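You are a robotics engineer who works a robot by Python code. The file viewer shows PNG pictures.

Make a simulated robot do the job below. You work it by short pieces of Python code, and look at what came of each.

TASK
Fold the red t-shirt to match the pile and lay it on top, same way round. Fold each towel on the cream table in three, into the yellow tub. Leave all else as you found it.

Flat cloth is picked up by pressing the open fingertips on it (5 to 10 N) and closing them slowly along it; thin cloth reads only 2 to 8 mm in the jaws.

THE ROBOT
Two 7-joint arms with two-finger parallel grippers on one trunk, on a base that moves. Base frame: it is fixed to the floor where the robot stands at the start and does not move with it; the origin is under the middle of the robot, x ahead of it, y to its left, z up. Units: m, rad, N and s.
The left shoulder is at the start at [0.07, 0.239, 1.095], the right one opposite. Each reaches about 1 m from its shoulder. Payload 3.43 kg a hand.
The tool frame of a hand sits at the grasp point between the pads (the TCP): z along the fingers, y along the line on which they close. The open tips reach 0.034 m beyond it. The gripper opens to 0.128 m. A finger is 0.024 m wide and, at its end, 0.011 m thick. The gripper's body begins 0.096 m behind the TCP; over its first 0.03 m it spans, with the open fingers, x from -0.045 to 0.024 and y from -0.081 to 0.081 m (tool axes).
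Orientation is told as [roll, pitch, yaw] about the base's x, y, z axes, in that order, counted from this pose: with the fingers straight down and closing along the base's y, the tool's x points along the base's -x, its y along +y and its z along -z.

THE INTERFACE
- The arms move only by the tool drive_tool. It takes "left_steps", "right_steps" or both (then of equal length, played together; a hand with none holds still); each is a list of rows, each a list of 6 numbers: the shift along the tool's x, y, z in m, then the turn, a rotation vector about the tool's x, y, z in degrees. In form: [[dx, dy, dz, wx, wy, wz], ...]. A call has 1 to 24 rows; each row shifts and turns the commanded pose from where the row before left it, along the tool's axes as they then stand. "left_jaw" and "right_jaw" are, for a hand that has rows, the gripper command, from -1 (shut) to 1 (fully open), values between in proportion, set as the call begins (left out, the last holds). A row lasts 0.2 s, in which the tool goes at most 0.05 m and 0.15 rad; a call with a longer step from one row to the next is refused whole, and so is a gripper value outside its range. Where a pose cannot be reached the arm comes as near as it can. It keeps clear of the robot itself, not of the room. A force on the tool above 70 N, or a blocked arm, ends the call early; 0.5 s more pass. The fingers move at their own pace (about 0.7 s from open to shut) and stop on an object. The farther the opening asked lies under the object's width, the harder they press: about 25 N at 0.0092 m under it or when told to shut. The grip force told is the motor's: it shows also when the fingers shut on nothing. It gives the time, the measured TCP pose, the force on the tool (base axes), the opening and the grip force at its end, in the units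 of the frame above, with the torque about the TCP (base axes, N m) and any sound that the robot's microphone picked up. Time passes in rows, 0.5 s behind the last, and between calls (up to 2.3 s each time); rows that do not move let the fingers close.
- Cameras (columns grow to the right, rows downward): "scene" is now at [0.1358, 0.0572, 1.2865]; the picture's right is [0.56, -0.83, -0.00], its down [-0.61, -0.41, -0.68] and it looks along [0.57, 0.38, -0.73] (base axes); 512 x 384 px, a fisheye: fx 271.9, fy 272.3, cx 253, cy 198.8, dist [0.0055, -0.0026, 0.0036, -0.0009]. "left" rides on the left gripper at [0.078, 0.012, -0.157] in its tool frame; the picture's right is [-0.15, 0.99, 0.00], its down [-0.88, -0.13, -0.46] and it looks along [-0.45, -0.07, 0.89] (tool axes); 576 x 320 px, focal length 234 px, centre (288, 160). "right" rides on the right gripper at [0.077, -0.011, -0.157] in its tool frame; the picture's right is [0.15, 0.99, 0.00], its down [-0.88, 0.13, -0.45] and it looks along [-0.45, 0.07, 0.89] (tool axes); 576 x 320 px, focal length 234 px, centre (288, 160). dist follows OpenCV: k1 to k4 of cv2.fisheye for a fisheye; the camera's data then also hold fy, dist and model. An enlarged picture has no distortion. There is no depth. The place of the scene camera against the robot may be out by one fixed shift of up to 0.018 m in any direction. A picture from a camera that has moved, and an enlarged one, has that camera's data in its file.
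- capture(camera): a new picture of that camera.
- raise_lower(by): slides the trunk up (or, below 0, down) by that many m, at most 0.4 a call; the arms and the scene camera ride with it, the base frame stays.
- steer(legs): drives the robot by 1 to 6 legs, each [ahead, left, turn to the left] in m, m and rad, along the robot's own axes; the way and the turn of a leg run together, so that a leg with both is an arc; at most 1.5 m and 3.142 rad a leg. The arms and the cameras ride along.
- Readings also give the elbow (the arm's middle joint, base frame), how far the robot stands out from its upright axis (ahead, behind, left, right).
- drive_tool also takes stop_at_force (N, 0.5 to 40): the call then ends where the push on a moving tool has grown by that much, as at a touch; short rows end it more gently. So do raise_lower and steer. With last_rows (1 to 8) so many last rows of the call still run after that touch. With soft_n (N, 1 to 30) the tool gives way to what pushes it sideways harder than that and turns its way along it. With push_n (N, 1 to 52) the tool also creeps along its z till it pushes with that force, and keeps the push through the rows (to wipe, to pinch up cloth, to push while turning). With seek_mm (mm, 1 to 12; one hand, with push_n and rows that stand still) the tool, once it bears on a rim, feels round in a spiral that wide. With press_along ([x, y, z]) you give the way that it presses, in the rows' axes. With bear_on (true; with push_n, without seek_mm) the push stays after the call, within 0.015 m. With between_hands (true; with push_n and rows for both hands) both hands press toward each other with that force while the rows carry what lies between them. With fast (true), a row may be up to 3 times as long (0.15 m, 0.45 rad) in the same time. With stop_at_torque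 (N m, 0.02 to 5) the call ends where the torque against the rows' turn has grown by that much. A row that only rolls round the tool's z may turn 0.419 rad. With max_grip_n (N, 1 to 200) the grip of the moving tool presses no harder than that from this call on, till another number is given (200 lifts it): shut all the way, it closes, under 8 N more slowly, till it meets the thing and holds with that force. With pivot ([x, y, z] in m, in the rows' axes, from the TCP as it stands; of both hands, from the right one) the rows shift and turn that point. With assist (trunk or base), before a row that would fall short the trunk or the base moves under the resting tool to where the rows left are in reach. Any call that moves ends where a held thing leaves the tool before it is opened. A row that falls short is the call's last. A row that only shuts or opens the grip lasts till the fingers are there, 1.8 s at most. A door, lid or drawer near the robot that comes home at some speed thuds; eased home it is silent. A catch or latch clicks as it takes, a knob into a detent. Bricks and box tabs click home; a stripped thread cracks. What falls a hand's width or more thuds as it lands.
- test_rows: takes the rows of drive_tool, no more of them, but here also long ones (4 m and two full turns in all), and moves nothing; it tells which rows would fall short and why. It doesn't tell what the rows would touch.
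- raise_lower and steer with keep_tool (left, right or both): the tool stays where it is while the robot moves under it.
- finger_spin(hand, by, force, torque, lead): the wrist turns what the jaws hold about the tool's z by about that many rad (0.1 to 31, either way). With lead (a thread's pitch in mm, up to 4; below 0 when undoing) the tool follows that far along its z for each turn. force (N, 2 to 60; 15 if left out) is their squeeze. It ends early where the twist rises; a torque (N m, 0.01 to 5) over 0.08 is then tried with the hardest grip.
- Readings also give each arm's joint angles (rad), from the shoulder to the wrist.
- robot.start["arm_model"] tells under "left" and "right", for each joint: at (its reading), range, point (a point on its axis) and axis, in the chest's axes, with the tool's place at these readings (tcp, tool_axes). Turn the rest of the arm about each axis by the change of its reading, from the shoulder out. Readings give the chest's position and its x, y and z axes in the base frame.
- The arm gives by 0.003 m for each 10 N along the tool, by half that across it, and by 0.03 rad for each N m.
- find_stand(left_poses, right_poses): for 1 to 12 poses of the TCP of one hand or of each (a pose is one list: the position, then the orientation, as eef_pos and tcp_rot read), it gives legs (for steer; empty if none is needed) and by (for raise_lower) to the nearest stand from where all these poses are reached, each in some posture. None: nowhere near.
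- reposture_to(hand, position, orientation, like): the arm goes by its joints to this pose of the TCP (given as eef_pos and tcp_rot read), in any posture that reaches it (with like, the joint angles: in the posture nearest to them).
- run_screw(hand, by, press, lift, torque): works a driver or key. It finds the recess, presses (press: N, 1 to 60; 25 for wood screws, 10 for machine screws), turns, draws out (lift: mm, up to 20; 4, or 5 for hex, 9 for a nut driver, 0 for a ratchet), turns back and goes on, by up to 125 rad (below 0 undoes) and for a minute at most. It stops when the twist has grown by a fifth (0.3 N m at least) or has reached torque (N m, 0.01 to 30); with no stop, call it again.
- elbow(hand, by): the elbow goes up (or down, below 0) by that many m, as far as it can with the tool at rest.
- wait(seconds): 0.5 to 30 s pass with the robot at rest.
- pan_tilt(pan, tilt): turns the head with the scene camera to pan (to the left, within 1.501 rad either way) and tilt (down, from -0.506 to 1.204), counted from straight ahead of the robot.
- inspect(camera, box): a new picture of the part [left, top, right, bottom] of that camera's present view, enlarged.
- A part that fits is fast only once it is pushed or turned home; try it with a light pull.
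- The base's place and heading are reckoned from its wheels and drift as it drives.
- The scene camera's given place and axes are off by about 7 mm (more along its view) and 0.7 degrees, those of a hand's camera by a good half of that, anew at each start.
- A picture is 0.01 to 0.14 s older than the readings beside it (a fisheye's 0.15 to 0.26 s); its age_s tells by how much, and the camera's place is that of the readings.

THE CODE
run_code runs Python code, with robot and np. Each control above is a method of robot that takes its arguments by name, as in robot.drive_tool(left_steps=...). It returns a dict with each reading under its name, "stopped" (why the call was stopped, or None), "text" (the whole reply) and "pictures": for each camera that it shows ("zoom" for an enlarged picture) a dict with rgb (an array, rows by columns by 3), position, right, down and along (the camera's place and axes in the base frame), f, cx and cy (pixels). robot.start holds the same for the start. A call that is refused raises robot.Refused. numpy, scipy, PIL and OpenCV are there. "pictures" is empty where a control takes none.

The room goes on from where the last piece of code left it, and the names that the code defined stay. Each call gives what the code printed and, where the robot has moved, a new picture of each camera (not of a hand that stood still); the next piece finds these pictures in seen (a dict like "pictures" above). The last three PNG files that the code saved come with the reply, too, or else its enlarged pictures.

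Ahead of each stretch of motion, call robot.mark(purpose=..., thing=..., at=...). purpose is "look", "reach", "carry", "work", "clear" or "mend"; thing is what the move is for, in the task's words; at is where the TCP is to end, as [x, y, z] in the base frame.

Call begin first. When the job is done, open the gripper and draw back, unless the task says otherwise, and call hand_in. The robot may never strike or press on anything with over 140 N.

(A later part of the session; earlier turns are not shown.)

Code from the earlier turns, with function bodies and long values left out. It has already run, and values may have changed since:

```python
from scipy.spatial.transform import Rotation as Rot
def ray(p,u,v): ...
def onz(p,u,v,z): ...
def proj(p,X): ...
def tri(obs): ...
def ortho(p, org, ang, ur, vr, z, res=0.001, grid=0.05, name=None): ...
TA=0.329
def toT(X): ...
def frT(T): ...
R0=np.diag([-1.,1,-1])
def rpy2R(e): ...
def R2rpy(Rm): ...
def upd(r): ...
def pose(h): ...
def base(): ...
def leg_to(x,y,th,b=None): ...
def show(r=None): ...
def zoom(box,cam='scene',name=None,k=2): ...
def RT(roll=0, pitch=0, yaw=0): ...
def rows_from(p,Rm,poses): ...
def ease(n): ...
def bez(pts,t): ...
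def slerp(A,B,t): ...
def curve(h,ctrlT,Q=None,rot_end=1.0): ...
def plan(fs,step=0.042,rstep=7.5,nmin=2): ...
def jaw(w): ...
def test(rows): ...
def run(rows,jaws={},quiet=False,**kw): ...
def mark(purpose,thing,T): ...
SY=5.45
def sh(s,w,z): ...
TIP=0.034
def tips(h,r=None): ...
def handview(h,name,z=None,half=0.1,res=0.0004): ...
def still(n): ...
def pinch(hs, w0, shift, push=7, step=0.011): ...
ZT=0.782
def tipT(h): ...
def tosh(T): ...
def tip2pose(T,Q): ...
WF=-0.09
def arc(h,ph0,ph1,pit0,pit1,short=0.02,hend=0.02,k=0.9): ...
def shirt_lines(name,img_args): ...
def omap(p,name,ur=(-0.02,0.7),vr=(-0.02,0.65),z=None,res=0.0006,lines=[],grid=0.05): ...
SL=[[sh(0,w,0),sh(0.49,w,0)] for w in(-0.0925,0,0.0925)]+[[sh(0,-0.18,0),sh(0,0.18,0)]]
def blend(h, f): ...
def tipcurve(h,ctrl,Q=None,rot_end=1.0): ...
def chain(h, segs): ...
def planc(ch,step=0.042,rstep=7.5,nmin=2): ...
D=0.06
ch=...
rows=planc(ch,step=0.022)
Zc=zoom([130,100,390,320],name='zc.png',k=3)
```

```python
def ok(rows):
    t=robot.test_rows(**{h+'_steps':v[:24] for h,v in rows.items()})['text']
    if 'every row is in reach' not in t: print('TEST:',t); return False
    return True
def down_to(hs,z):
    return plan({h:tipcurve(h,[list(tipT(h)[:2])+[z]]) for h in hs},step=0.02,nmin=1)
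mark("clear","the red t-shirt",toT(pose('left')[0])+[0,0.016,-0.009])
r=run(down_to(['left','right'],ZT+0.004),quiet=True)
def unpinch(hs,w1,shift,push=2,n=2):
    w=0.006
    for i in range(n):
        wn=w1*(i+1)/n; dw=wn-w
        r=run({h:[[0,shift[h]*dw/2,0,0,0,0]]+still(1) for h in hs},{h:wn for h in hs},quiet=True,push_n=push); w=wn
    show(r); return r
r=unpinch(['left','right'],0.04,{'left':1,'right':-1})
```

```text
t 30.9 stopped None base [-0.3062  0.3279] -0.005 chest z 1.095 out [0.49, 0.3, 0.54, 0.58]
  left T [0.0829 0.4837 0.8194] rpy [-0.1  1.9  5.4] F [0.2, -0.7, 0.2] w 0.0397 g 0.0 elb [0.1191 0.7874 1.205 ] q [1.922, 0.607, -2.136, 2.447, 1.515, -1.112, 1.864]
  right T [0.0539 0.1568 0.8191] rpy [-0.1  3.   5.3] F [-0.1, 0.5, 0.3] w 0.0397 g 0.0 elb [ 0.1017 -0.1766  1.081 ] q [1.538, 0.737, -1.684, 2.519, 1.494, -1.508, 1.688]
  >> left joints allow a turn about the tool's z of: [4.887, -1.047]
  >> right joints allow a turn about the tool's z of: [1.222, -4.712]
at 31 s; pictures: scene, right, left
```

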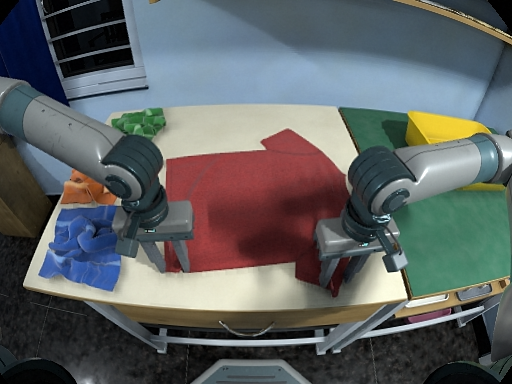

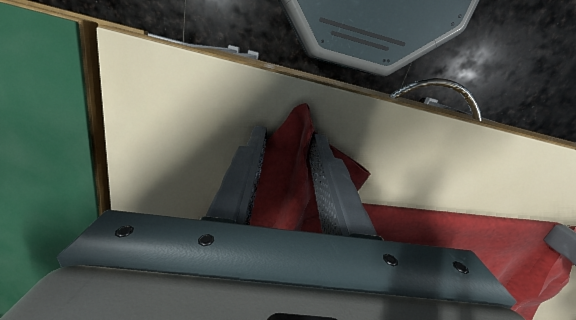

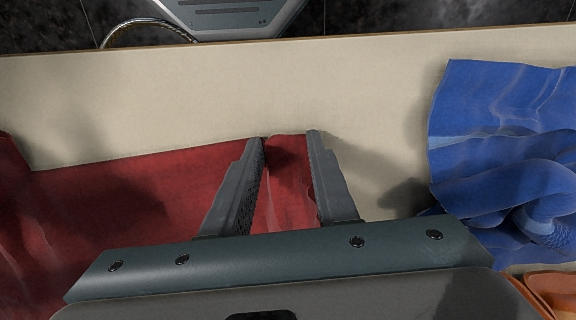

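```python
mark("clear","the red t-shirt",toT(pose('left')[0])+[0,0,0.1])
r=upd(robot.raise_lower(by=0.10)); show()
Zc=zoom([140,130,380,330],name='zc.png',k=2)
pl=robot.capture(camera='left')['pictures']['left']; pr=robot.capture(camera='right')['pictures']['right']
omap(pl,'o0.png',ur=(-0.02,0.25),vr=(0.0,0.65),grid=0.02)
omap(pr,'o1.png',ur=(-0.02,0.25),vr=(0.0,0.65),grid=0.02)
omap(Zc,'o2.png',ur=(-0.02,0.62),vr=(0.0,0.65))
```

```text
t 32.8 stopped None base [-0.3062  0.3279] -0.005 chest z 1.1942 out [0.49, 0.3, 0.54, 0.58]
  left T [0.0828 0.4835 0.9185] rpy [-0.1  1.9  5.4] F [0.0, -0.1, -0.1] w 0.0397 g 0.0 elb [0.1188 0.7865 1.306 ] q [1.925, 0.604, -2.14, 2.447, 1.515, -1.108, 1.868]
  right T [0.0541 0.1567 0.9183] rpy [-0.1  3.   5.3] F [0.1, -0.3, -0.1] w 0.0397 g 0.0 elb [ 0.1017 -0.1766  1.18  ] q [1.538, 0.737, -1.684, 2.52, 1.494, -1.508, 1.689]
at 33 s; pictures: scene, right, left, o0.png, o1.png, o2.png
```

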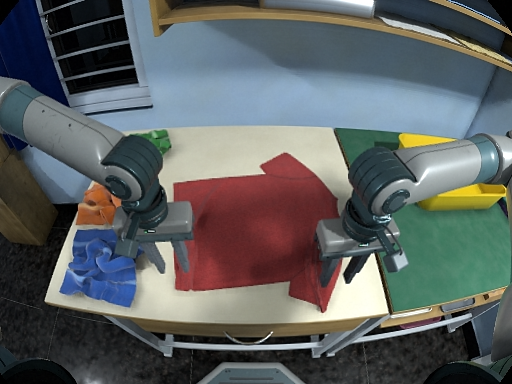

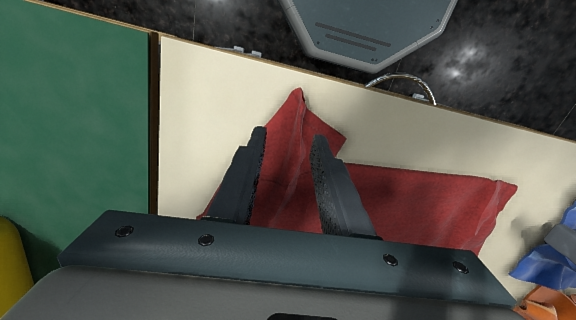

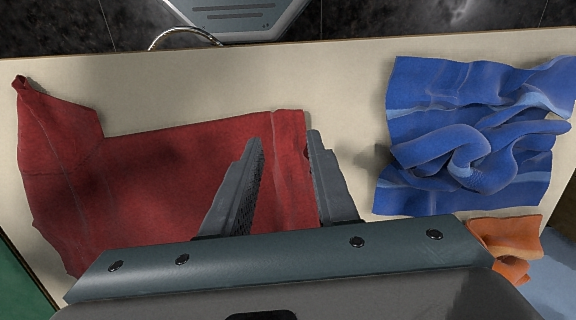

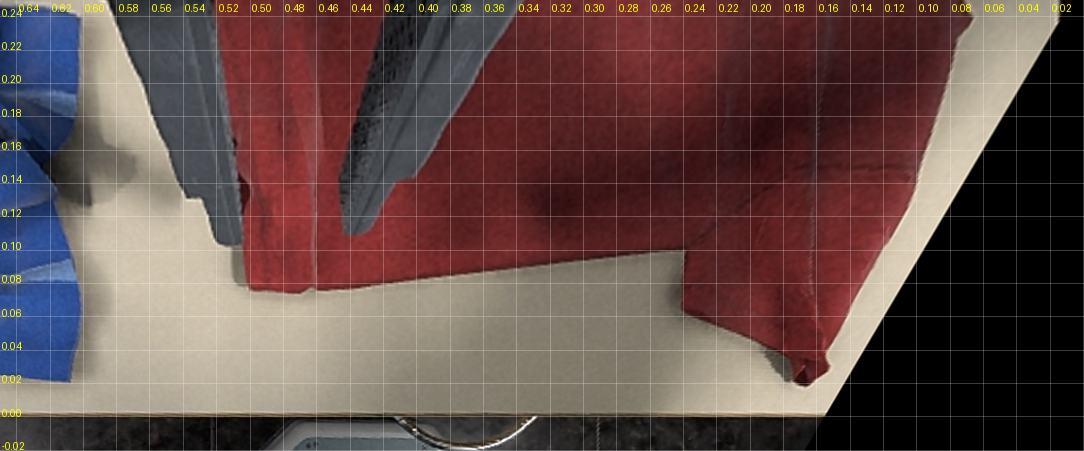

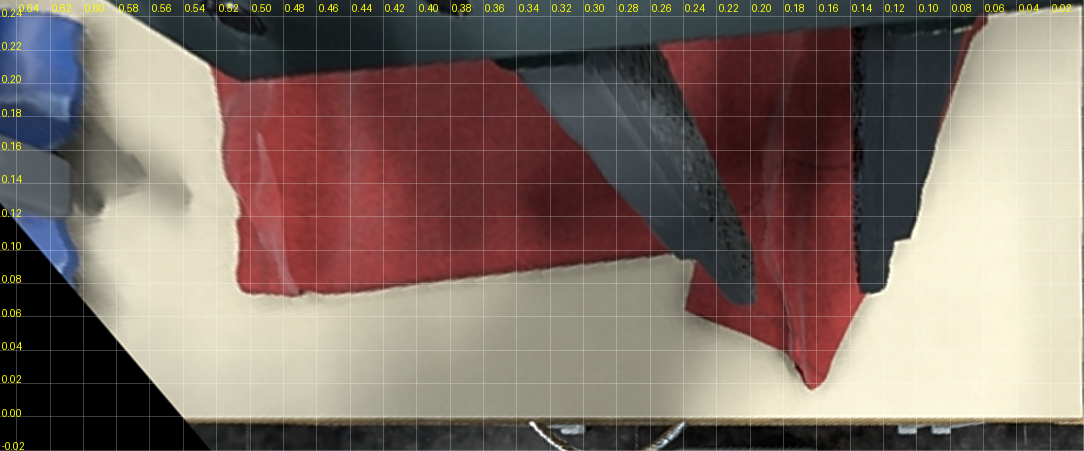

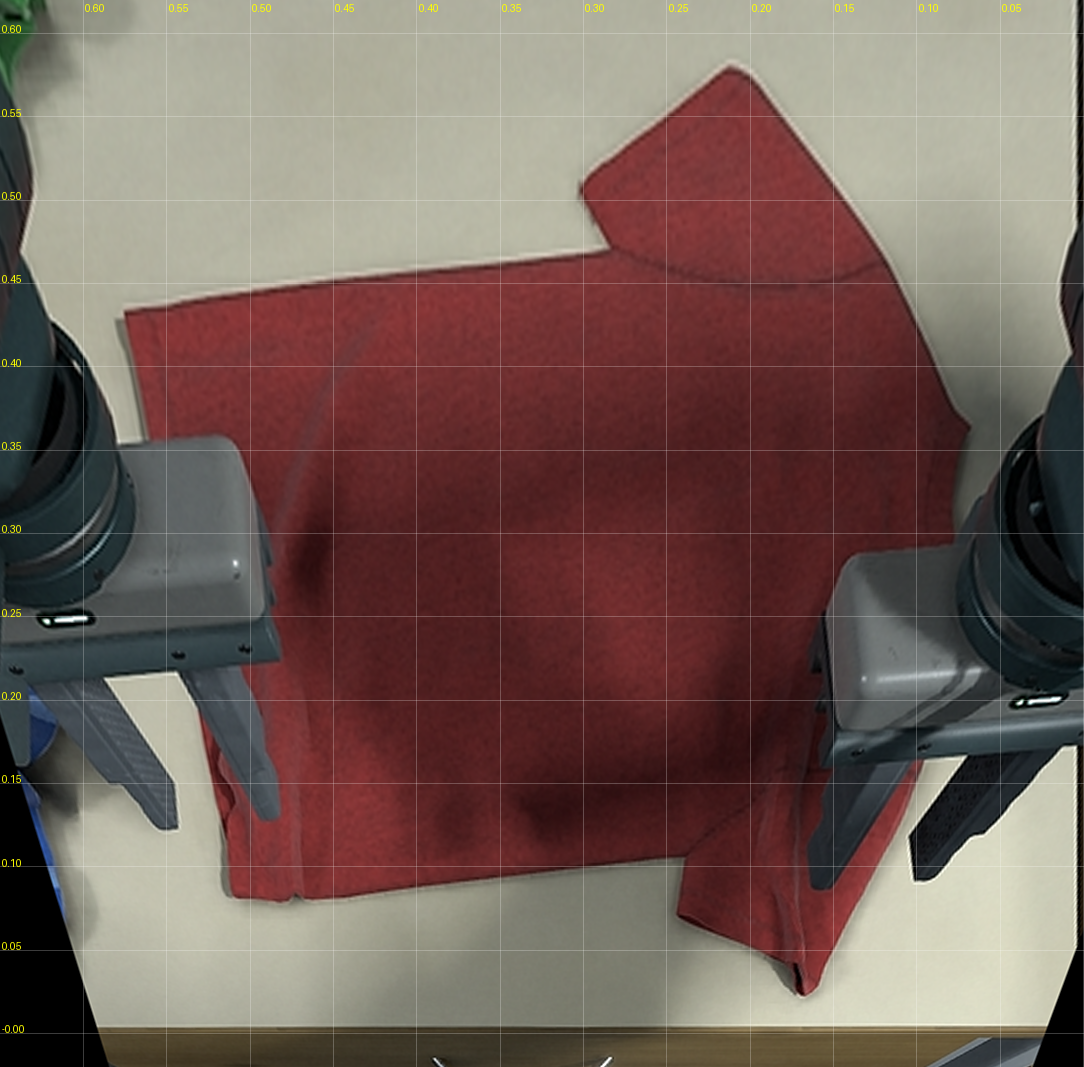

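```python
gl=[0.096,0.468,ZT+0.008]; gr=[0.066,0.172,ZT+0.008]
rows=plan({'left':tipcurve('left',[[0.096,0.468,ZT+0.05],gl],RT(0,0,SY)),'right':tipcurve('right',[[0.066,0.172,ZT+0.05],gr],RT(0,0,0))},step=0.035)
if ok(rows):
    mark("mend","the red t-shirt",np.array(gl)+[0,0,0.027])
    r=run(rows,{'left':0.024,'right':0.024},quiet=True)
    r=run({'left':still(7),'right':still(7)},push_n=5)
    for wl,wr in((0.034,0.038),(0.044,0.052)):
        r=run({'left':[[0,0.005,0,0,0,0]]+still(1),'right':[[0,-0.007,0,0,0,0]]+still(1)},{'left':wl,'right':wr},quiet=True,push_n=5)
    show(r)
```

```text
t 36.0 stopped None base [-0.3062  0.3279] -0.005 chest z 1.1951 out [0.53, 0.3, 0.51, 0.56]
  left T [0.0963 0.4683 0.818 ] rpy [ 0.4 -0.1  5.6] F [0.2, 1.1, 2.7] w 0.0236 g 0.1 elb [0.153  0.7537 1.225 ] q [1.698, 0.513, -2.222, 2.339, 1.216, -1.086, 1.981]
  right T [0.0658 0.1714 0.8163] rpy [-0.1  0.   0.1] F [0.0, -0.2, 4.5] w 0.0239 g 0.0 elb [ 0.1009 -0.1605  1.102 ] q [1.323, 0.688, -1.801, 2.424, 1.147, -1.47, 1.775]
  >> left joints allow a turn about the tool's z of: [5.061, -1.047]
  >> right joints allow a turn about the tool's z of: [1.396, -5.061]
t 37.8 stopped None base [-0.3062  0.3279] -0.007 chest z 1.195 out [0.53, 0.3, 0.52, 0.58]
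  left T [0.0958 0.4777 0.8171] rpy [ 0.  -0.1  5.4] F [1.4, -3.2, 4.7] w 0.0434 g 0.0 elb [0.1465 0.7654 1.224 ] q [1.7, 0.545, -2.231, 2.347, 1.206, -1.079, 1.96]
  right T [0.0658 0.159  0.8164] rpy [0.5 0.  0.2] F [-1.2, 4.2, 4.9] w 0.0518 g 0.1 elb [ 0.089  -0.1765  1.104 ] q [1.321, 0.733, -1.803, 2.435, 1.14, -1.452, 1.738]
  >> left joints allow a turn about the tool's z of: [5.061, -1.222]
  >> right joints allow a turn about the tool's z of: [1.396, -5.061]
at 38 s; pictures: scene, right, left
```

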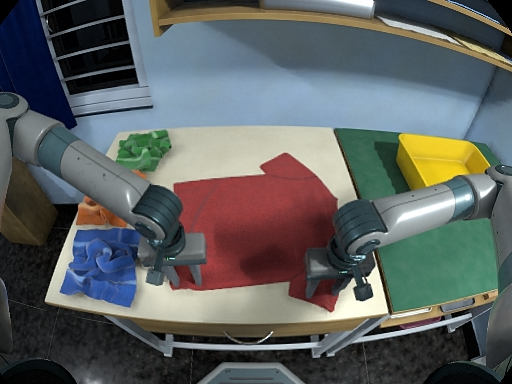

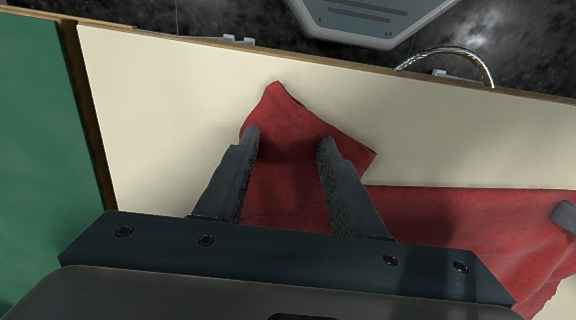

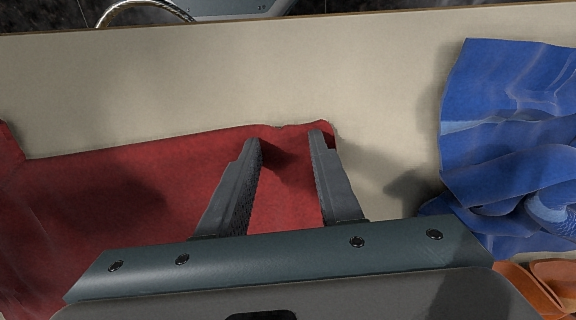

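```python
def px(p,u,v,z=None): return toT(onz(p,u,v,ZT+0.005 if z is None else z))
print('sleeve tip',px(seen['right'],277,81),'low',px(seen['right'],377,153),'pit',px(seen['right'],364,185),'hem',px(seen['left'],330,121),px(seen['left'],200,132))
gl=[0.098,0.492,ZT+0.03]; gr=[0.052,0.158,ZT+0.03]
def lift_turn(h,T,Q,hh=0.03):
    T0=tipT(h); Rm=pose(h)[1]; T=np.array(T,float)
    def f(t):
        u=np.clip((t-0.1)/0.9,0,1)
        P=T0+(T-T0)*u; P[2]=T0[2]+(T[2]-T0[2])*(1-(1-t)**6)
        return tip2pose(P,slerp(Rm,Q,u))
    return f
rows=plan({'left':lift_turn('left',gl,RT(0,0,SY-90)),'right':lift_turn('right',gr,RT(0,0,SY+90))},rstep=8.4)
print(len(rows['left']))
if ok(rows):
    mark("reach","the red t-shirt",np.array(gl)+[0,0,TIP])
    r=run({h:v[:2] for h,v in rows.items()},quiet=True)
    r=run({h:v[2:] for h,v in rows.items()},{'left':0.036,'right':0.036})
    handview('left','hl.png'); handview('right','hr.png');
    Zc=zoom([140,130,380,330]); omap(Zc,'o2.png',ur=(-0.02,0.62),vr=(0.0,0.65))
```

```text
sleeve tip [0.017  0.1439 0.787 ] low [0.0644 0.239  0.787 ] pit [0.0985 0.2376 0.787 ] hem [0.0779 0.5134 0.787 ] [0.0819 0.404  0.787 ]
17
t 42.1 stopped None base [-0.3062  0.3279] -0.005 chest z 1.1956 out [0.51, 0.3, 0.54, 0.57]
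  left T [0.0974 0.4927 0.8451] rpy [ -0.2   0.2 -84.2] F [-0.1, -0.2, 0.0] w 0.0357 g 0.1 elb [0.1327 0.787  1.244 ] q [1.754, 0.602, -2.206, 2.381, 1.278, -1.103, 0.335]
  right T [0.0519 0.157  0.8445] rpy [ 0.3  0.4 95.6] F [0.5, 0.2, 0.4] w 0.0366 g 0.1 elb [ 0.1106 -0.1628  1.167 ] q [1.524, 0.689, -1.965, 2.501, 1.204, -1.36, 0.187]
  >> left joints allow a turn about the tool's z of: [3.491, -2.793]
  >> right joints allow a turn about the tool's z of: [2.967, -3.491]
at 42 s; pictures: scene, right, left, hl.png, hr.png, o2.png
```

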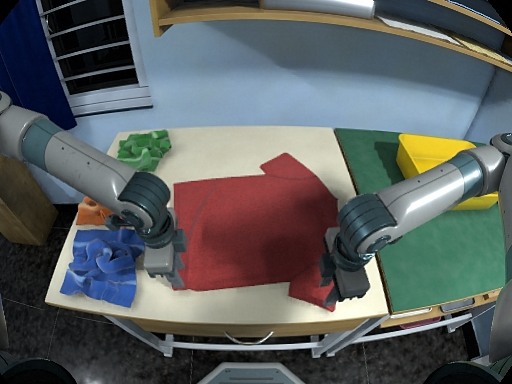

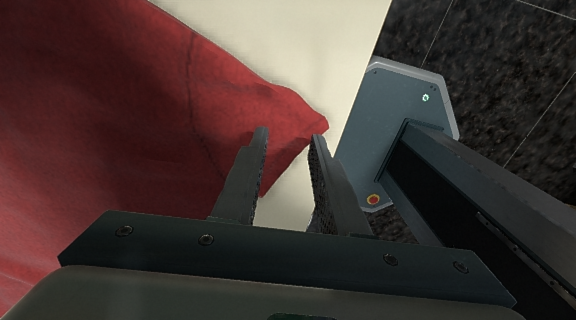

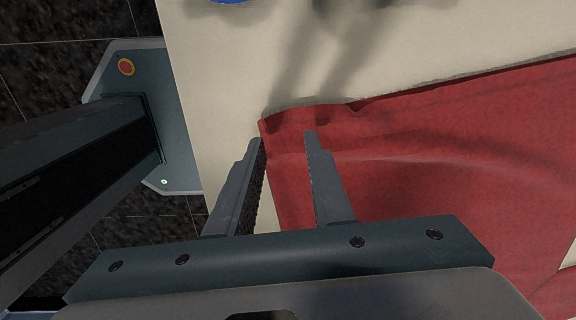

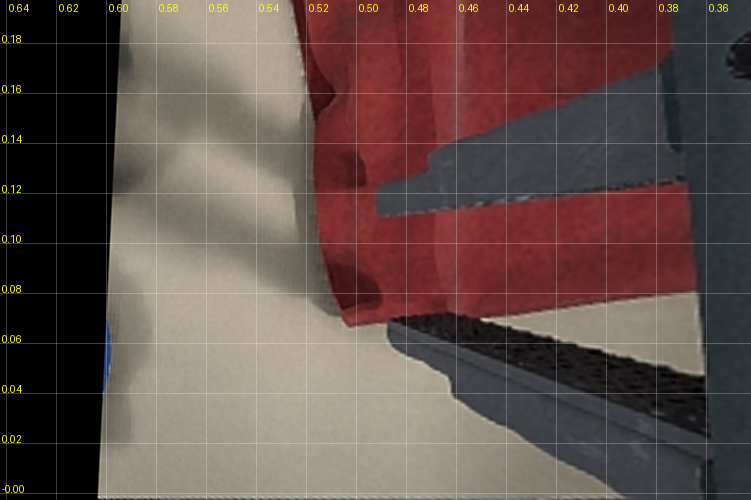

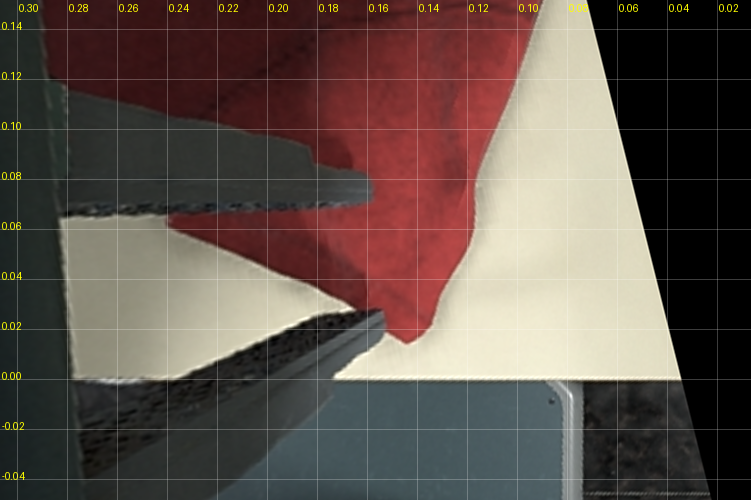

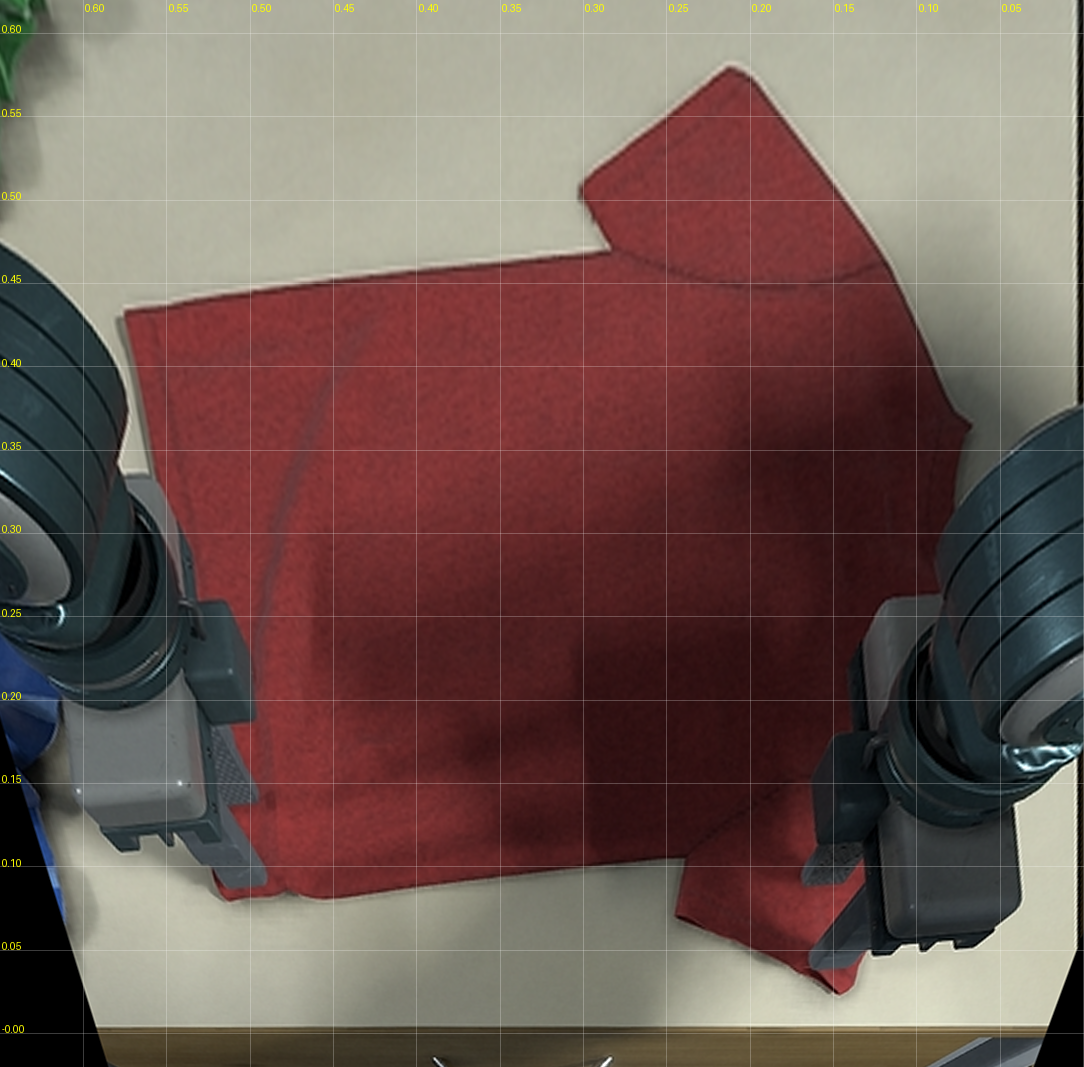

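```python
SO=np.array([0.2515,0.54]); SY=6.3; SS=np.array([np.sin(np.radians(SY)),-np.cos(np.radians(SY))]); SW=np.array([np.cos(np.radians(SY)),np.sin(np.radians(SY))])
SL=[[sh(0,w,0),sh(0.49,w,0)] for w in(-0.0925,0,0.0925)]+[[sh(0,-0.18,0),sh(0,0.18,0)]]
gl=[0.096,0.496,ZT+0.006]; gr=[0.047,0.146,ZT+0.006]
rows=plan({'left':tipcurve('left',[[0.096,0.496,ZT+0.022],gl],RT(0,0,SY-90)),'right':tipcurve('right',[[0.047,0.146,ZT+0.022],gr],RT(0,0,SY+90))},step=0.015)
if ok(rows):
    mark("reach","the red t-shirt",np.array(gl)+[0,0,TIP-0.005])
    r=run(rows,{'left':0.029,'right':0.029},quiet=True)
    r=run({'left':still(6),'right':still(6)},push_n=7)
    mark("work","the red t-shirt",np.array(gl)+[0.01,0,TIP-0.005])
    r=pinch(['left','right'],0.029,{'left':1,'right':-1},step=0.008)
    zl=zoom([200,60,380,240],'left','zl.png'); zr=zoom([200,60,380,240],'right','zr.png')
```

```text
t 44.5 stopped None base [-0.3062  0.3279] -0.005 chest z 1.1948 out [0.52, 0.3, 0.54, 0.58]
  left T [0.0966 0.496  0.8171] rpy [  0.3   0.2 -83.8] F [0.1, 1.2, 7.5] w 0.0288 g 0.3 elb [0.1349 0.7873 1.22  ] q [1.693, 0.602, -2.229, 2.358, 1.196, -1.098, 0.36]
  right T [0.047  0.146  0.8162] rpy [-0.2 -0.1 96.1] F [0.2, -0.5, 7.3] w 0.0295 g 0.3 elb [ 0.1004 -0.1741  1.148 ] q [1.475, 0.721, -2.021, 2.492, 1.1, -1.33, 0.164]
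  >> left joints allow a turn about the tool's z of: [3.491, -2.793]
  >> right joints allow a turn about the tool's z of: [3.142, -3.491]
[('left', 0.0208, 7.7, 0.8171), ('right', 0.0195, 5.9, 0.8162)]
[('left', 0.013, 5.2, 0.8171), ('right', 0.0127, 5.6, 0.8162)]
[('left', 0.0034, 8.0, 0.817), ('right', 0.0, 7.5, 0.8161)]
t 47.4 stopped None base [-0.3062  0.3279] -0.005 chest z 1.1948 out [0.52, 0.3, 0.55, 0.58]
  left T [0.1046 0.4966 0.817 ] rpy [  0.1   0.  -83.9] F [-3.9, -2.0, 8.0] w 0.0034 g 3.1 elb [0.1334 0.7889 1.222 ] q [1.696, 0.607, -2.227, 2.332, 1.216, -1.086, 0.319]
  right T [0.0562 0.1471 0.8161] rpy [-0.2 -0.1 96.4] F [-2.5, -0.7, 7.5] w 0.0 g 19.5 elb [ 0.1017 -0.1735  1.151 ] q [1.482, 0.719, -2.016, 2.464, 1.119, -1.318, 0.133]
  >> left joints allow a turn about the tool's z of: [3.491, -2.793]
  >> right joints allow a turn about the tool's z of: [3.142, -3.316]
at 47 s; pictures: scene, right, left, zl.png, zr.png
```

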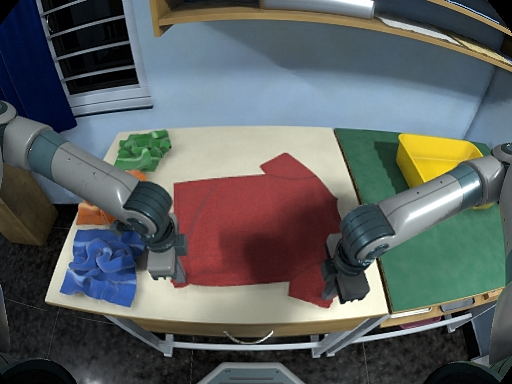

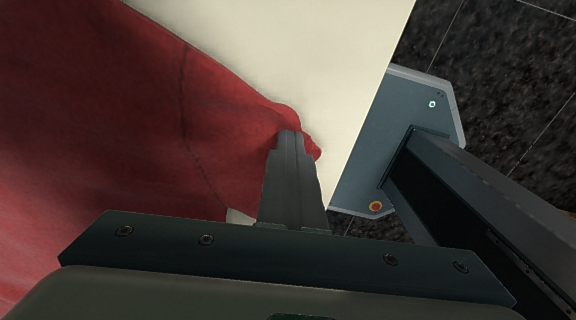

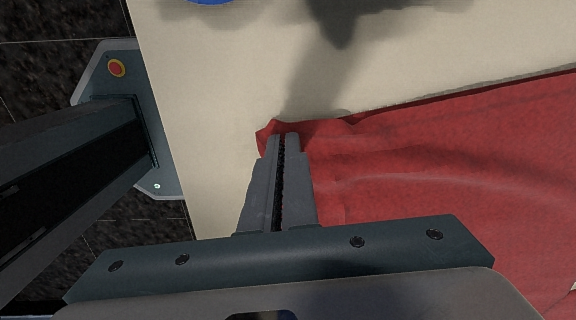

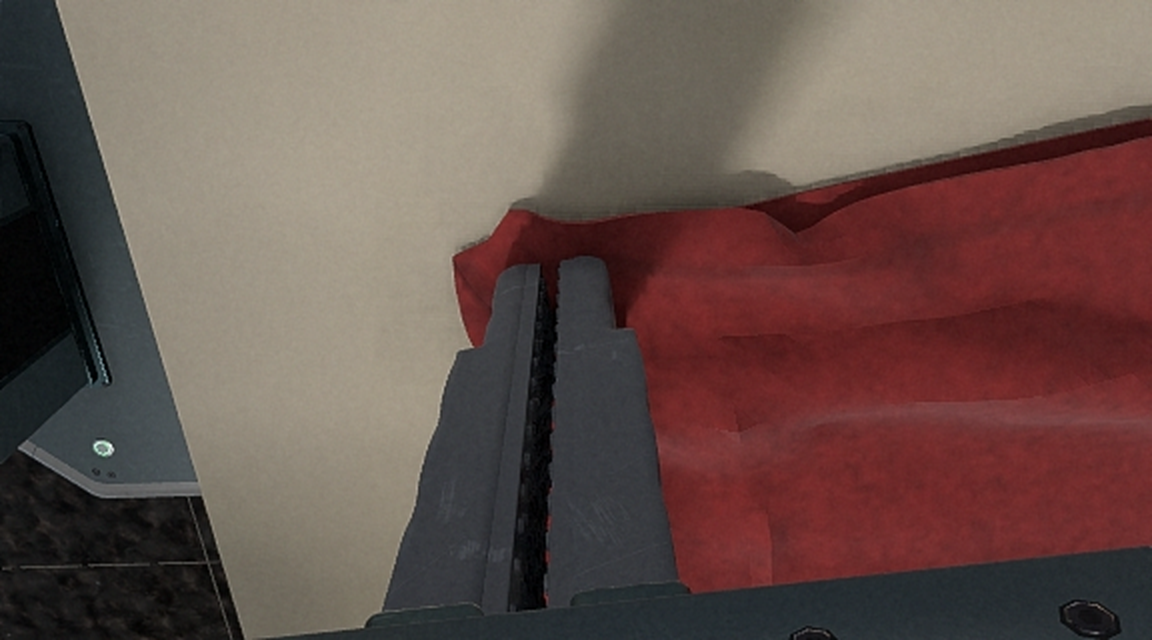

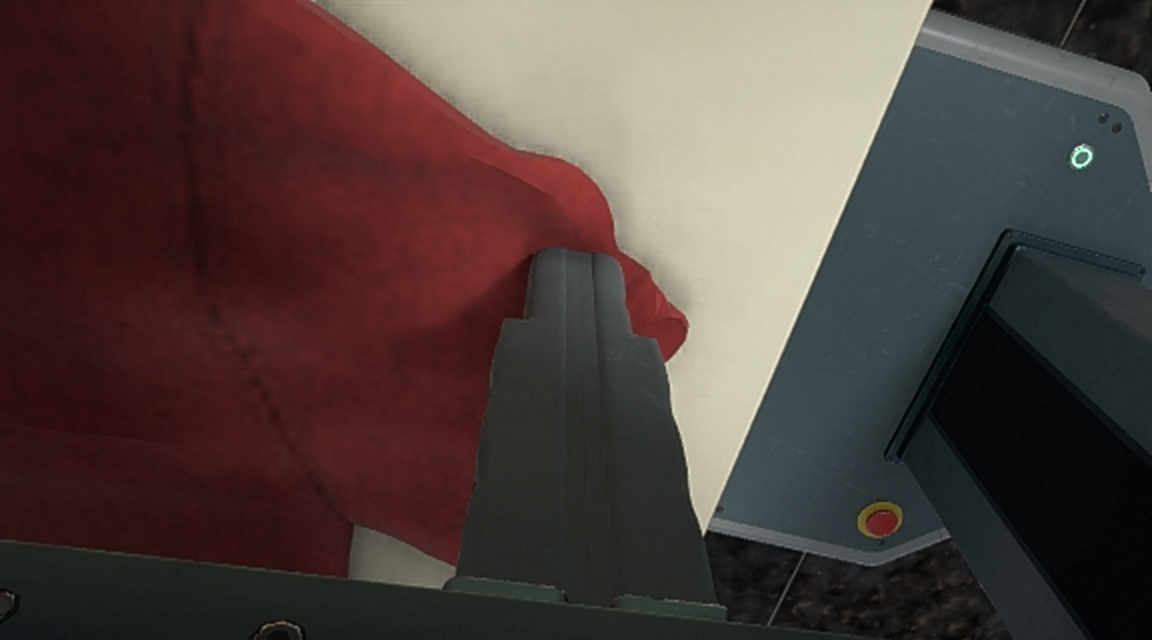

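```python
gr=[0.057,0.152,ZT+0.022]
mark("mend","the red t-shirt",np.array(gr)+[0,0,TIP])
r=run(plan({'right':tipcurve('right',[gr])},step=0.02),quiet=True)
zr=zoom([200,60,380,240],'right','zr.png')
show(r); handview('right','hr.png');
```

```text
t 48.3 stopped None base [-0.3062  0.3279] -0.005 chest z 1.1947 out [0.52, 0.3, 0.55, 0.58]
  left T [0.105  0.4966 0.817 ] rpy [  0.    0.1 -83.9] F [-4.0, -1.9, 7.8] w 0.0034 g 2.3 elb [0.1334 0.7889 1.222 ] q [1.698, 0.607, -2.227, 2.334, 1.218, -1.086, 0.319]
  right T [0.058  0.1522 0.8356] rpy [-0.4 -0.1 96.3] F [0.1, -0.2, -0.1] w 0.0 g 19.4 elb [ 0.1062 -0.1696  1.164 ] q [1.518, 0.71, -1.986, 2.485, 1.171, -1.335, 0.147]
  >> right joints allow a turn about the tool's z of: [2.967, -3.316]
at 48 s; pictures: scene, right, zr.png, hr.png
```

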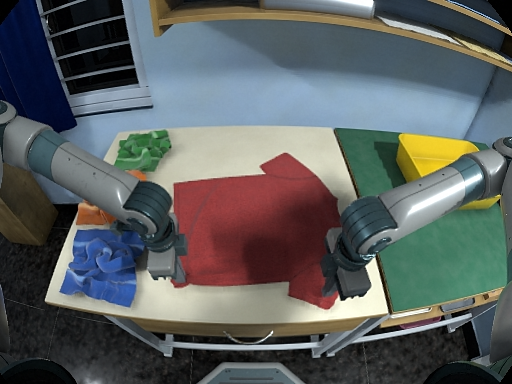

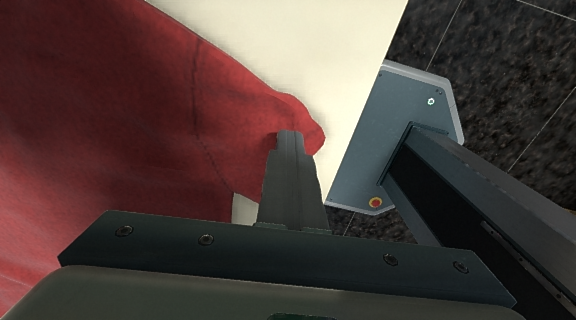

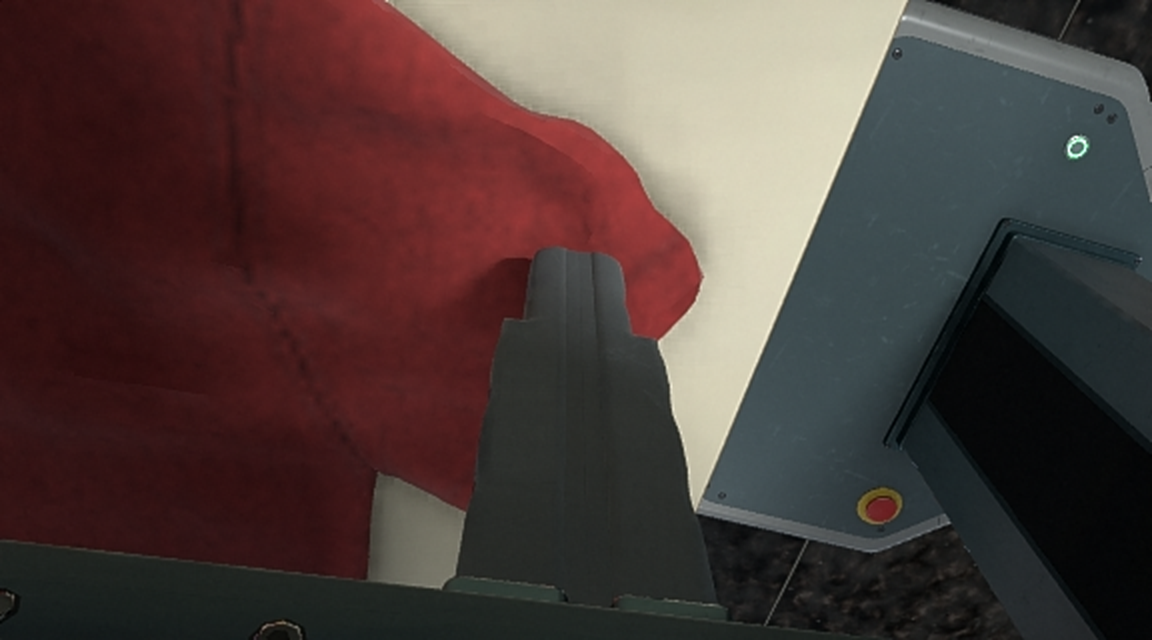

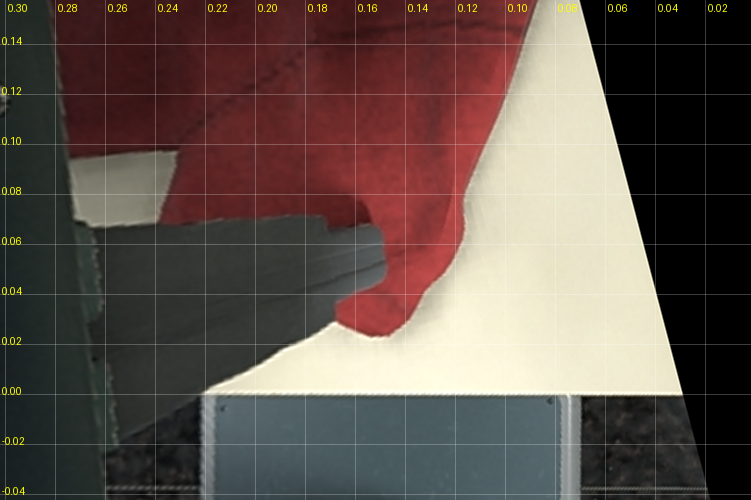

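```python
gr=[0.063,0.152,ZT+0.006]
mark("mend","the red t-shirt",np.array(gr)+[0,0,TIP-0.005])
r=run(plan({'right':tipcurve('right',[[0.063,0.152,ZT+0.02],gr])},step=0.01,nmin=3),{'right':0.042},quiet=True)
r=run({'right':still(6)},push_n=7,quiet=True)
r=pinch(['right'],0.042,{'right':-1},step=0.0095)
zr=zoom([200,60,380,240],'right','zr.png')
```

```text
[('right', 0.0319, 5.7, 0.8163)]
[('right', 0.0217, 5.7, 0.8163)]
[('right', 0.0118, 7.6, 0.8162)]
[('right', 0.0031, 6.1, 0.8162)]
t 54.1 stopped None base [-0.3062  0.3279] -0.005 chest z 1.1947 out [0.52, 0.3, 0.55, 0.57]
  left T [0.1049 0.4966 0.817 ] rpy [  0.1   0.  -83.9] F [-3.4, -1.8, 8.2] w 0.0034 g 2.8 elb [0.1334 0.7889 1.222 ] q [1.698, 0.607, -2.227, 2.332, 1.216, -1.086, 0.319]
  right T [0.078  0.1535 0.8162] rpy [ 0.1  0.1 96.4] F [-4.0, -1.5, 6.1] w 0.0031 g 2.9 elb [ 0.1071 -0.1669  1.154 ] q [1.491, 0.702, -1.993, 2.398, 1.171, -1.307, 0.075]
  >> right joints allow a turn about the tool's z of: [3.142, -3.316]
at 54 s; pictures: scene, right, zr.png
```

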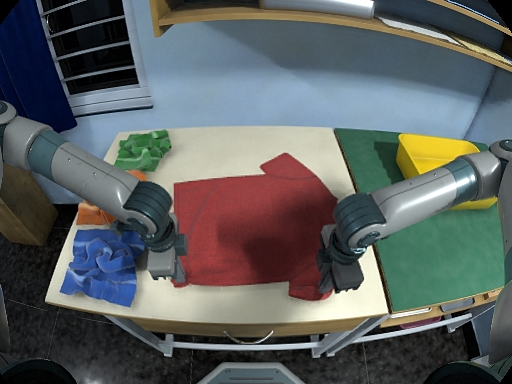

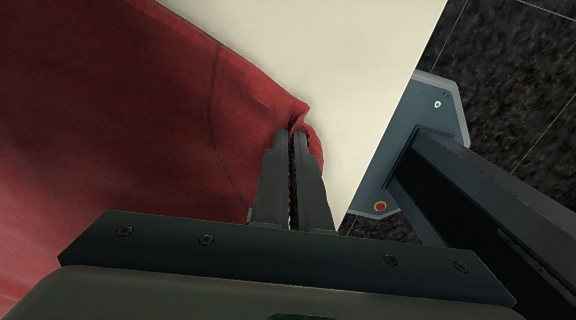

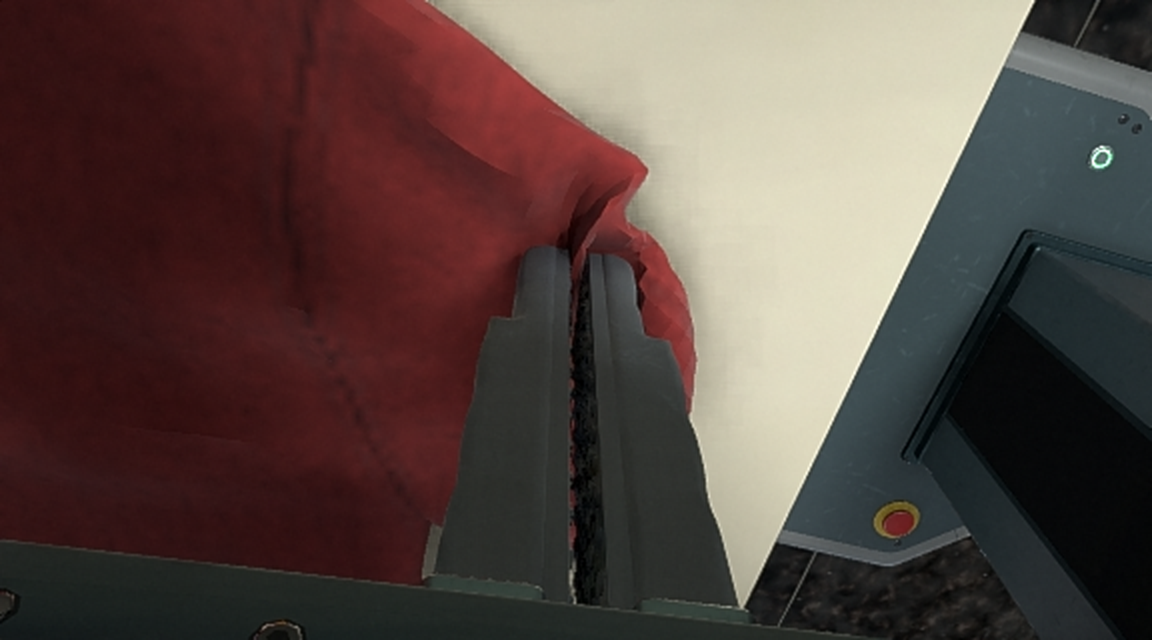

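```python
G={h:tosh(tipT(h)) for h in('left','right')}; print(G)
def RB(tilt,yaw):   # yaw first, then a lean about the table's left axis (above 0: fingers point back at the robot)
    return Rot.from_euler('z',TA+np.radians(SY)).as_matrix()@Rot.from_euler('y',np.radians(tilt)).as_matrix()@Rot.from_euler('z',np.radians(yaw)).as_matrix()@R0
YB={'left':-90,'right':90}
def arcB(h,ph0,ph1,t0,t1,short=0.02,hend=0.014,k=0.7,ds=0):
    s,w=G[h]; rr=WF-w
    def f(t):
        ph=np.radians(ph0+(ph1-ph0)*t); u=ph/np.pi
        ww=WF-rr*np.cos(ph)-np.sign(rr)*short*u**2
        z=ZT+0.002+k*abs(rr)*np.sin(ph)+hend*u
        return tip2pose(sh(s+ds*u,ww,z),RB(t0+(t1-t0)*t,YB[h]))
    return f
rows=plan({h:arcB(h,0,180,0,15,short={'left':0.02,'right':0.028}[h],ds={'left':-0.004,'right':0.006}[h]) for h in G},step=0.026)
print(len(rows['left']))
if ok(rows):
    mark("work","the red t-shirt",sh(0.03,-0.04,0.83))
    r=run(rows)
    Zc=zoom([150,140,370,300],name='zc.png',k=3)
    omap(Zc,'o0.png',ur=(0.05,0.62),lines=SL)
```

```text
{'left': array([ 0.027 , -0.1504]), 'right': array([ 0.3652, -0.2149])}
19
t 58.4 stopped None base [-0.3062  0.3279] -0.005 chest z 1.1957 out [0.74, 0.3, 0.54, 0.48]
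  left T [0.2155 0.5132 0.8283] rpy [-14.9   0.3 -83.8] F [0.2, -0.9, 0.2] w 0.0015 g 25.0 elb [0.1349 0.7873 1.212 ] q [1.658, 0.611, -2.084, 1.824, 1.789, -1.187, -0.36]
  right T [0.3096 0.1722 0.8298] rpy [14.4 -0.1 96. ] F [-0.3, -0.1, 0.4] w 0.0031 g 3.0 elb [ 0.1616 -0.0724  1.167 ] q [1.522, 0.452, -1.862, 1.443, 1.759, -1.414, -0.73]
  >> left joints allow a turn about the tool's z of: [2.618, -3.491]
  >> right joints allow a turn about the tool's z of: [4.014, -2.269]
at 58 s; pictures: scene, right, left, zc.png, o0.png
```

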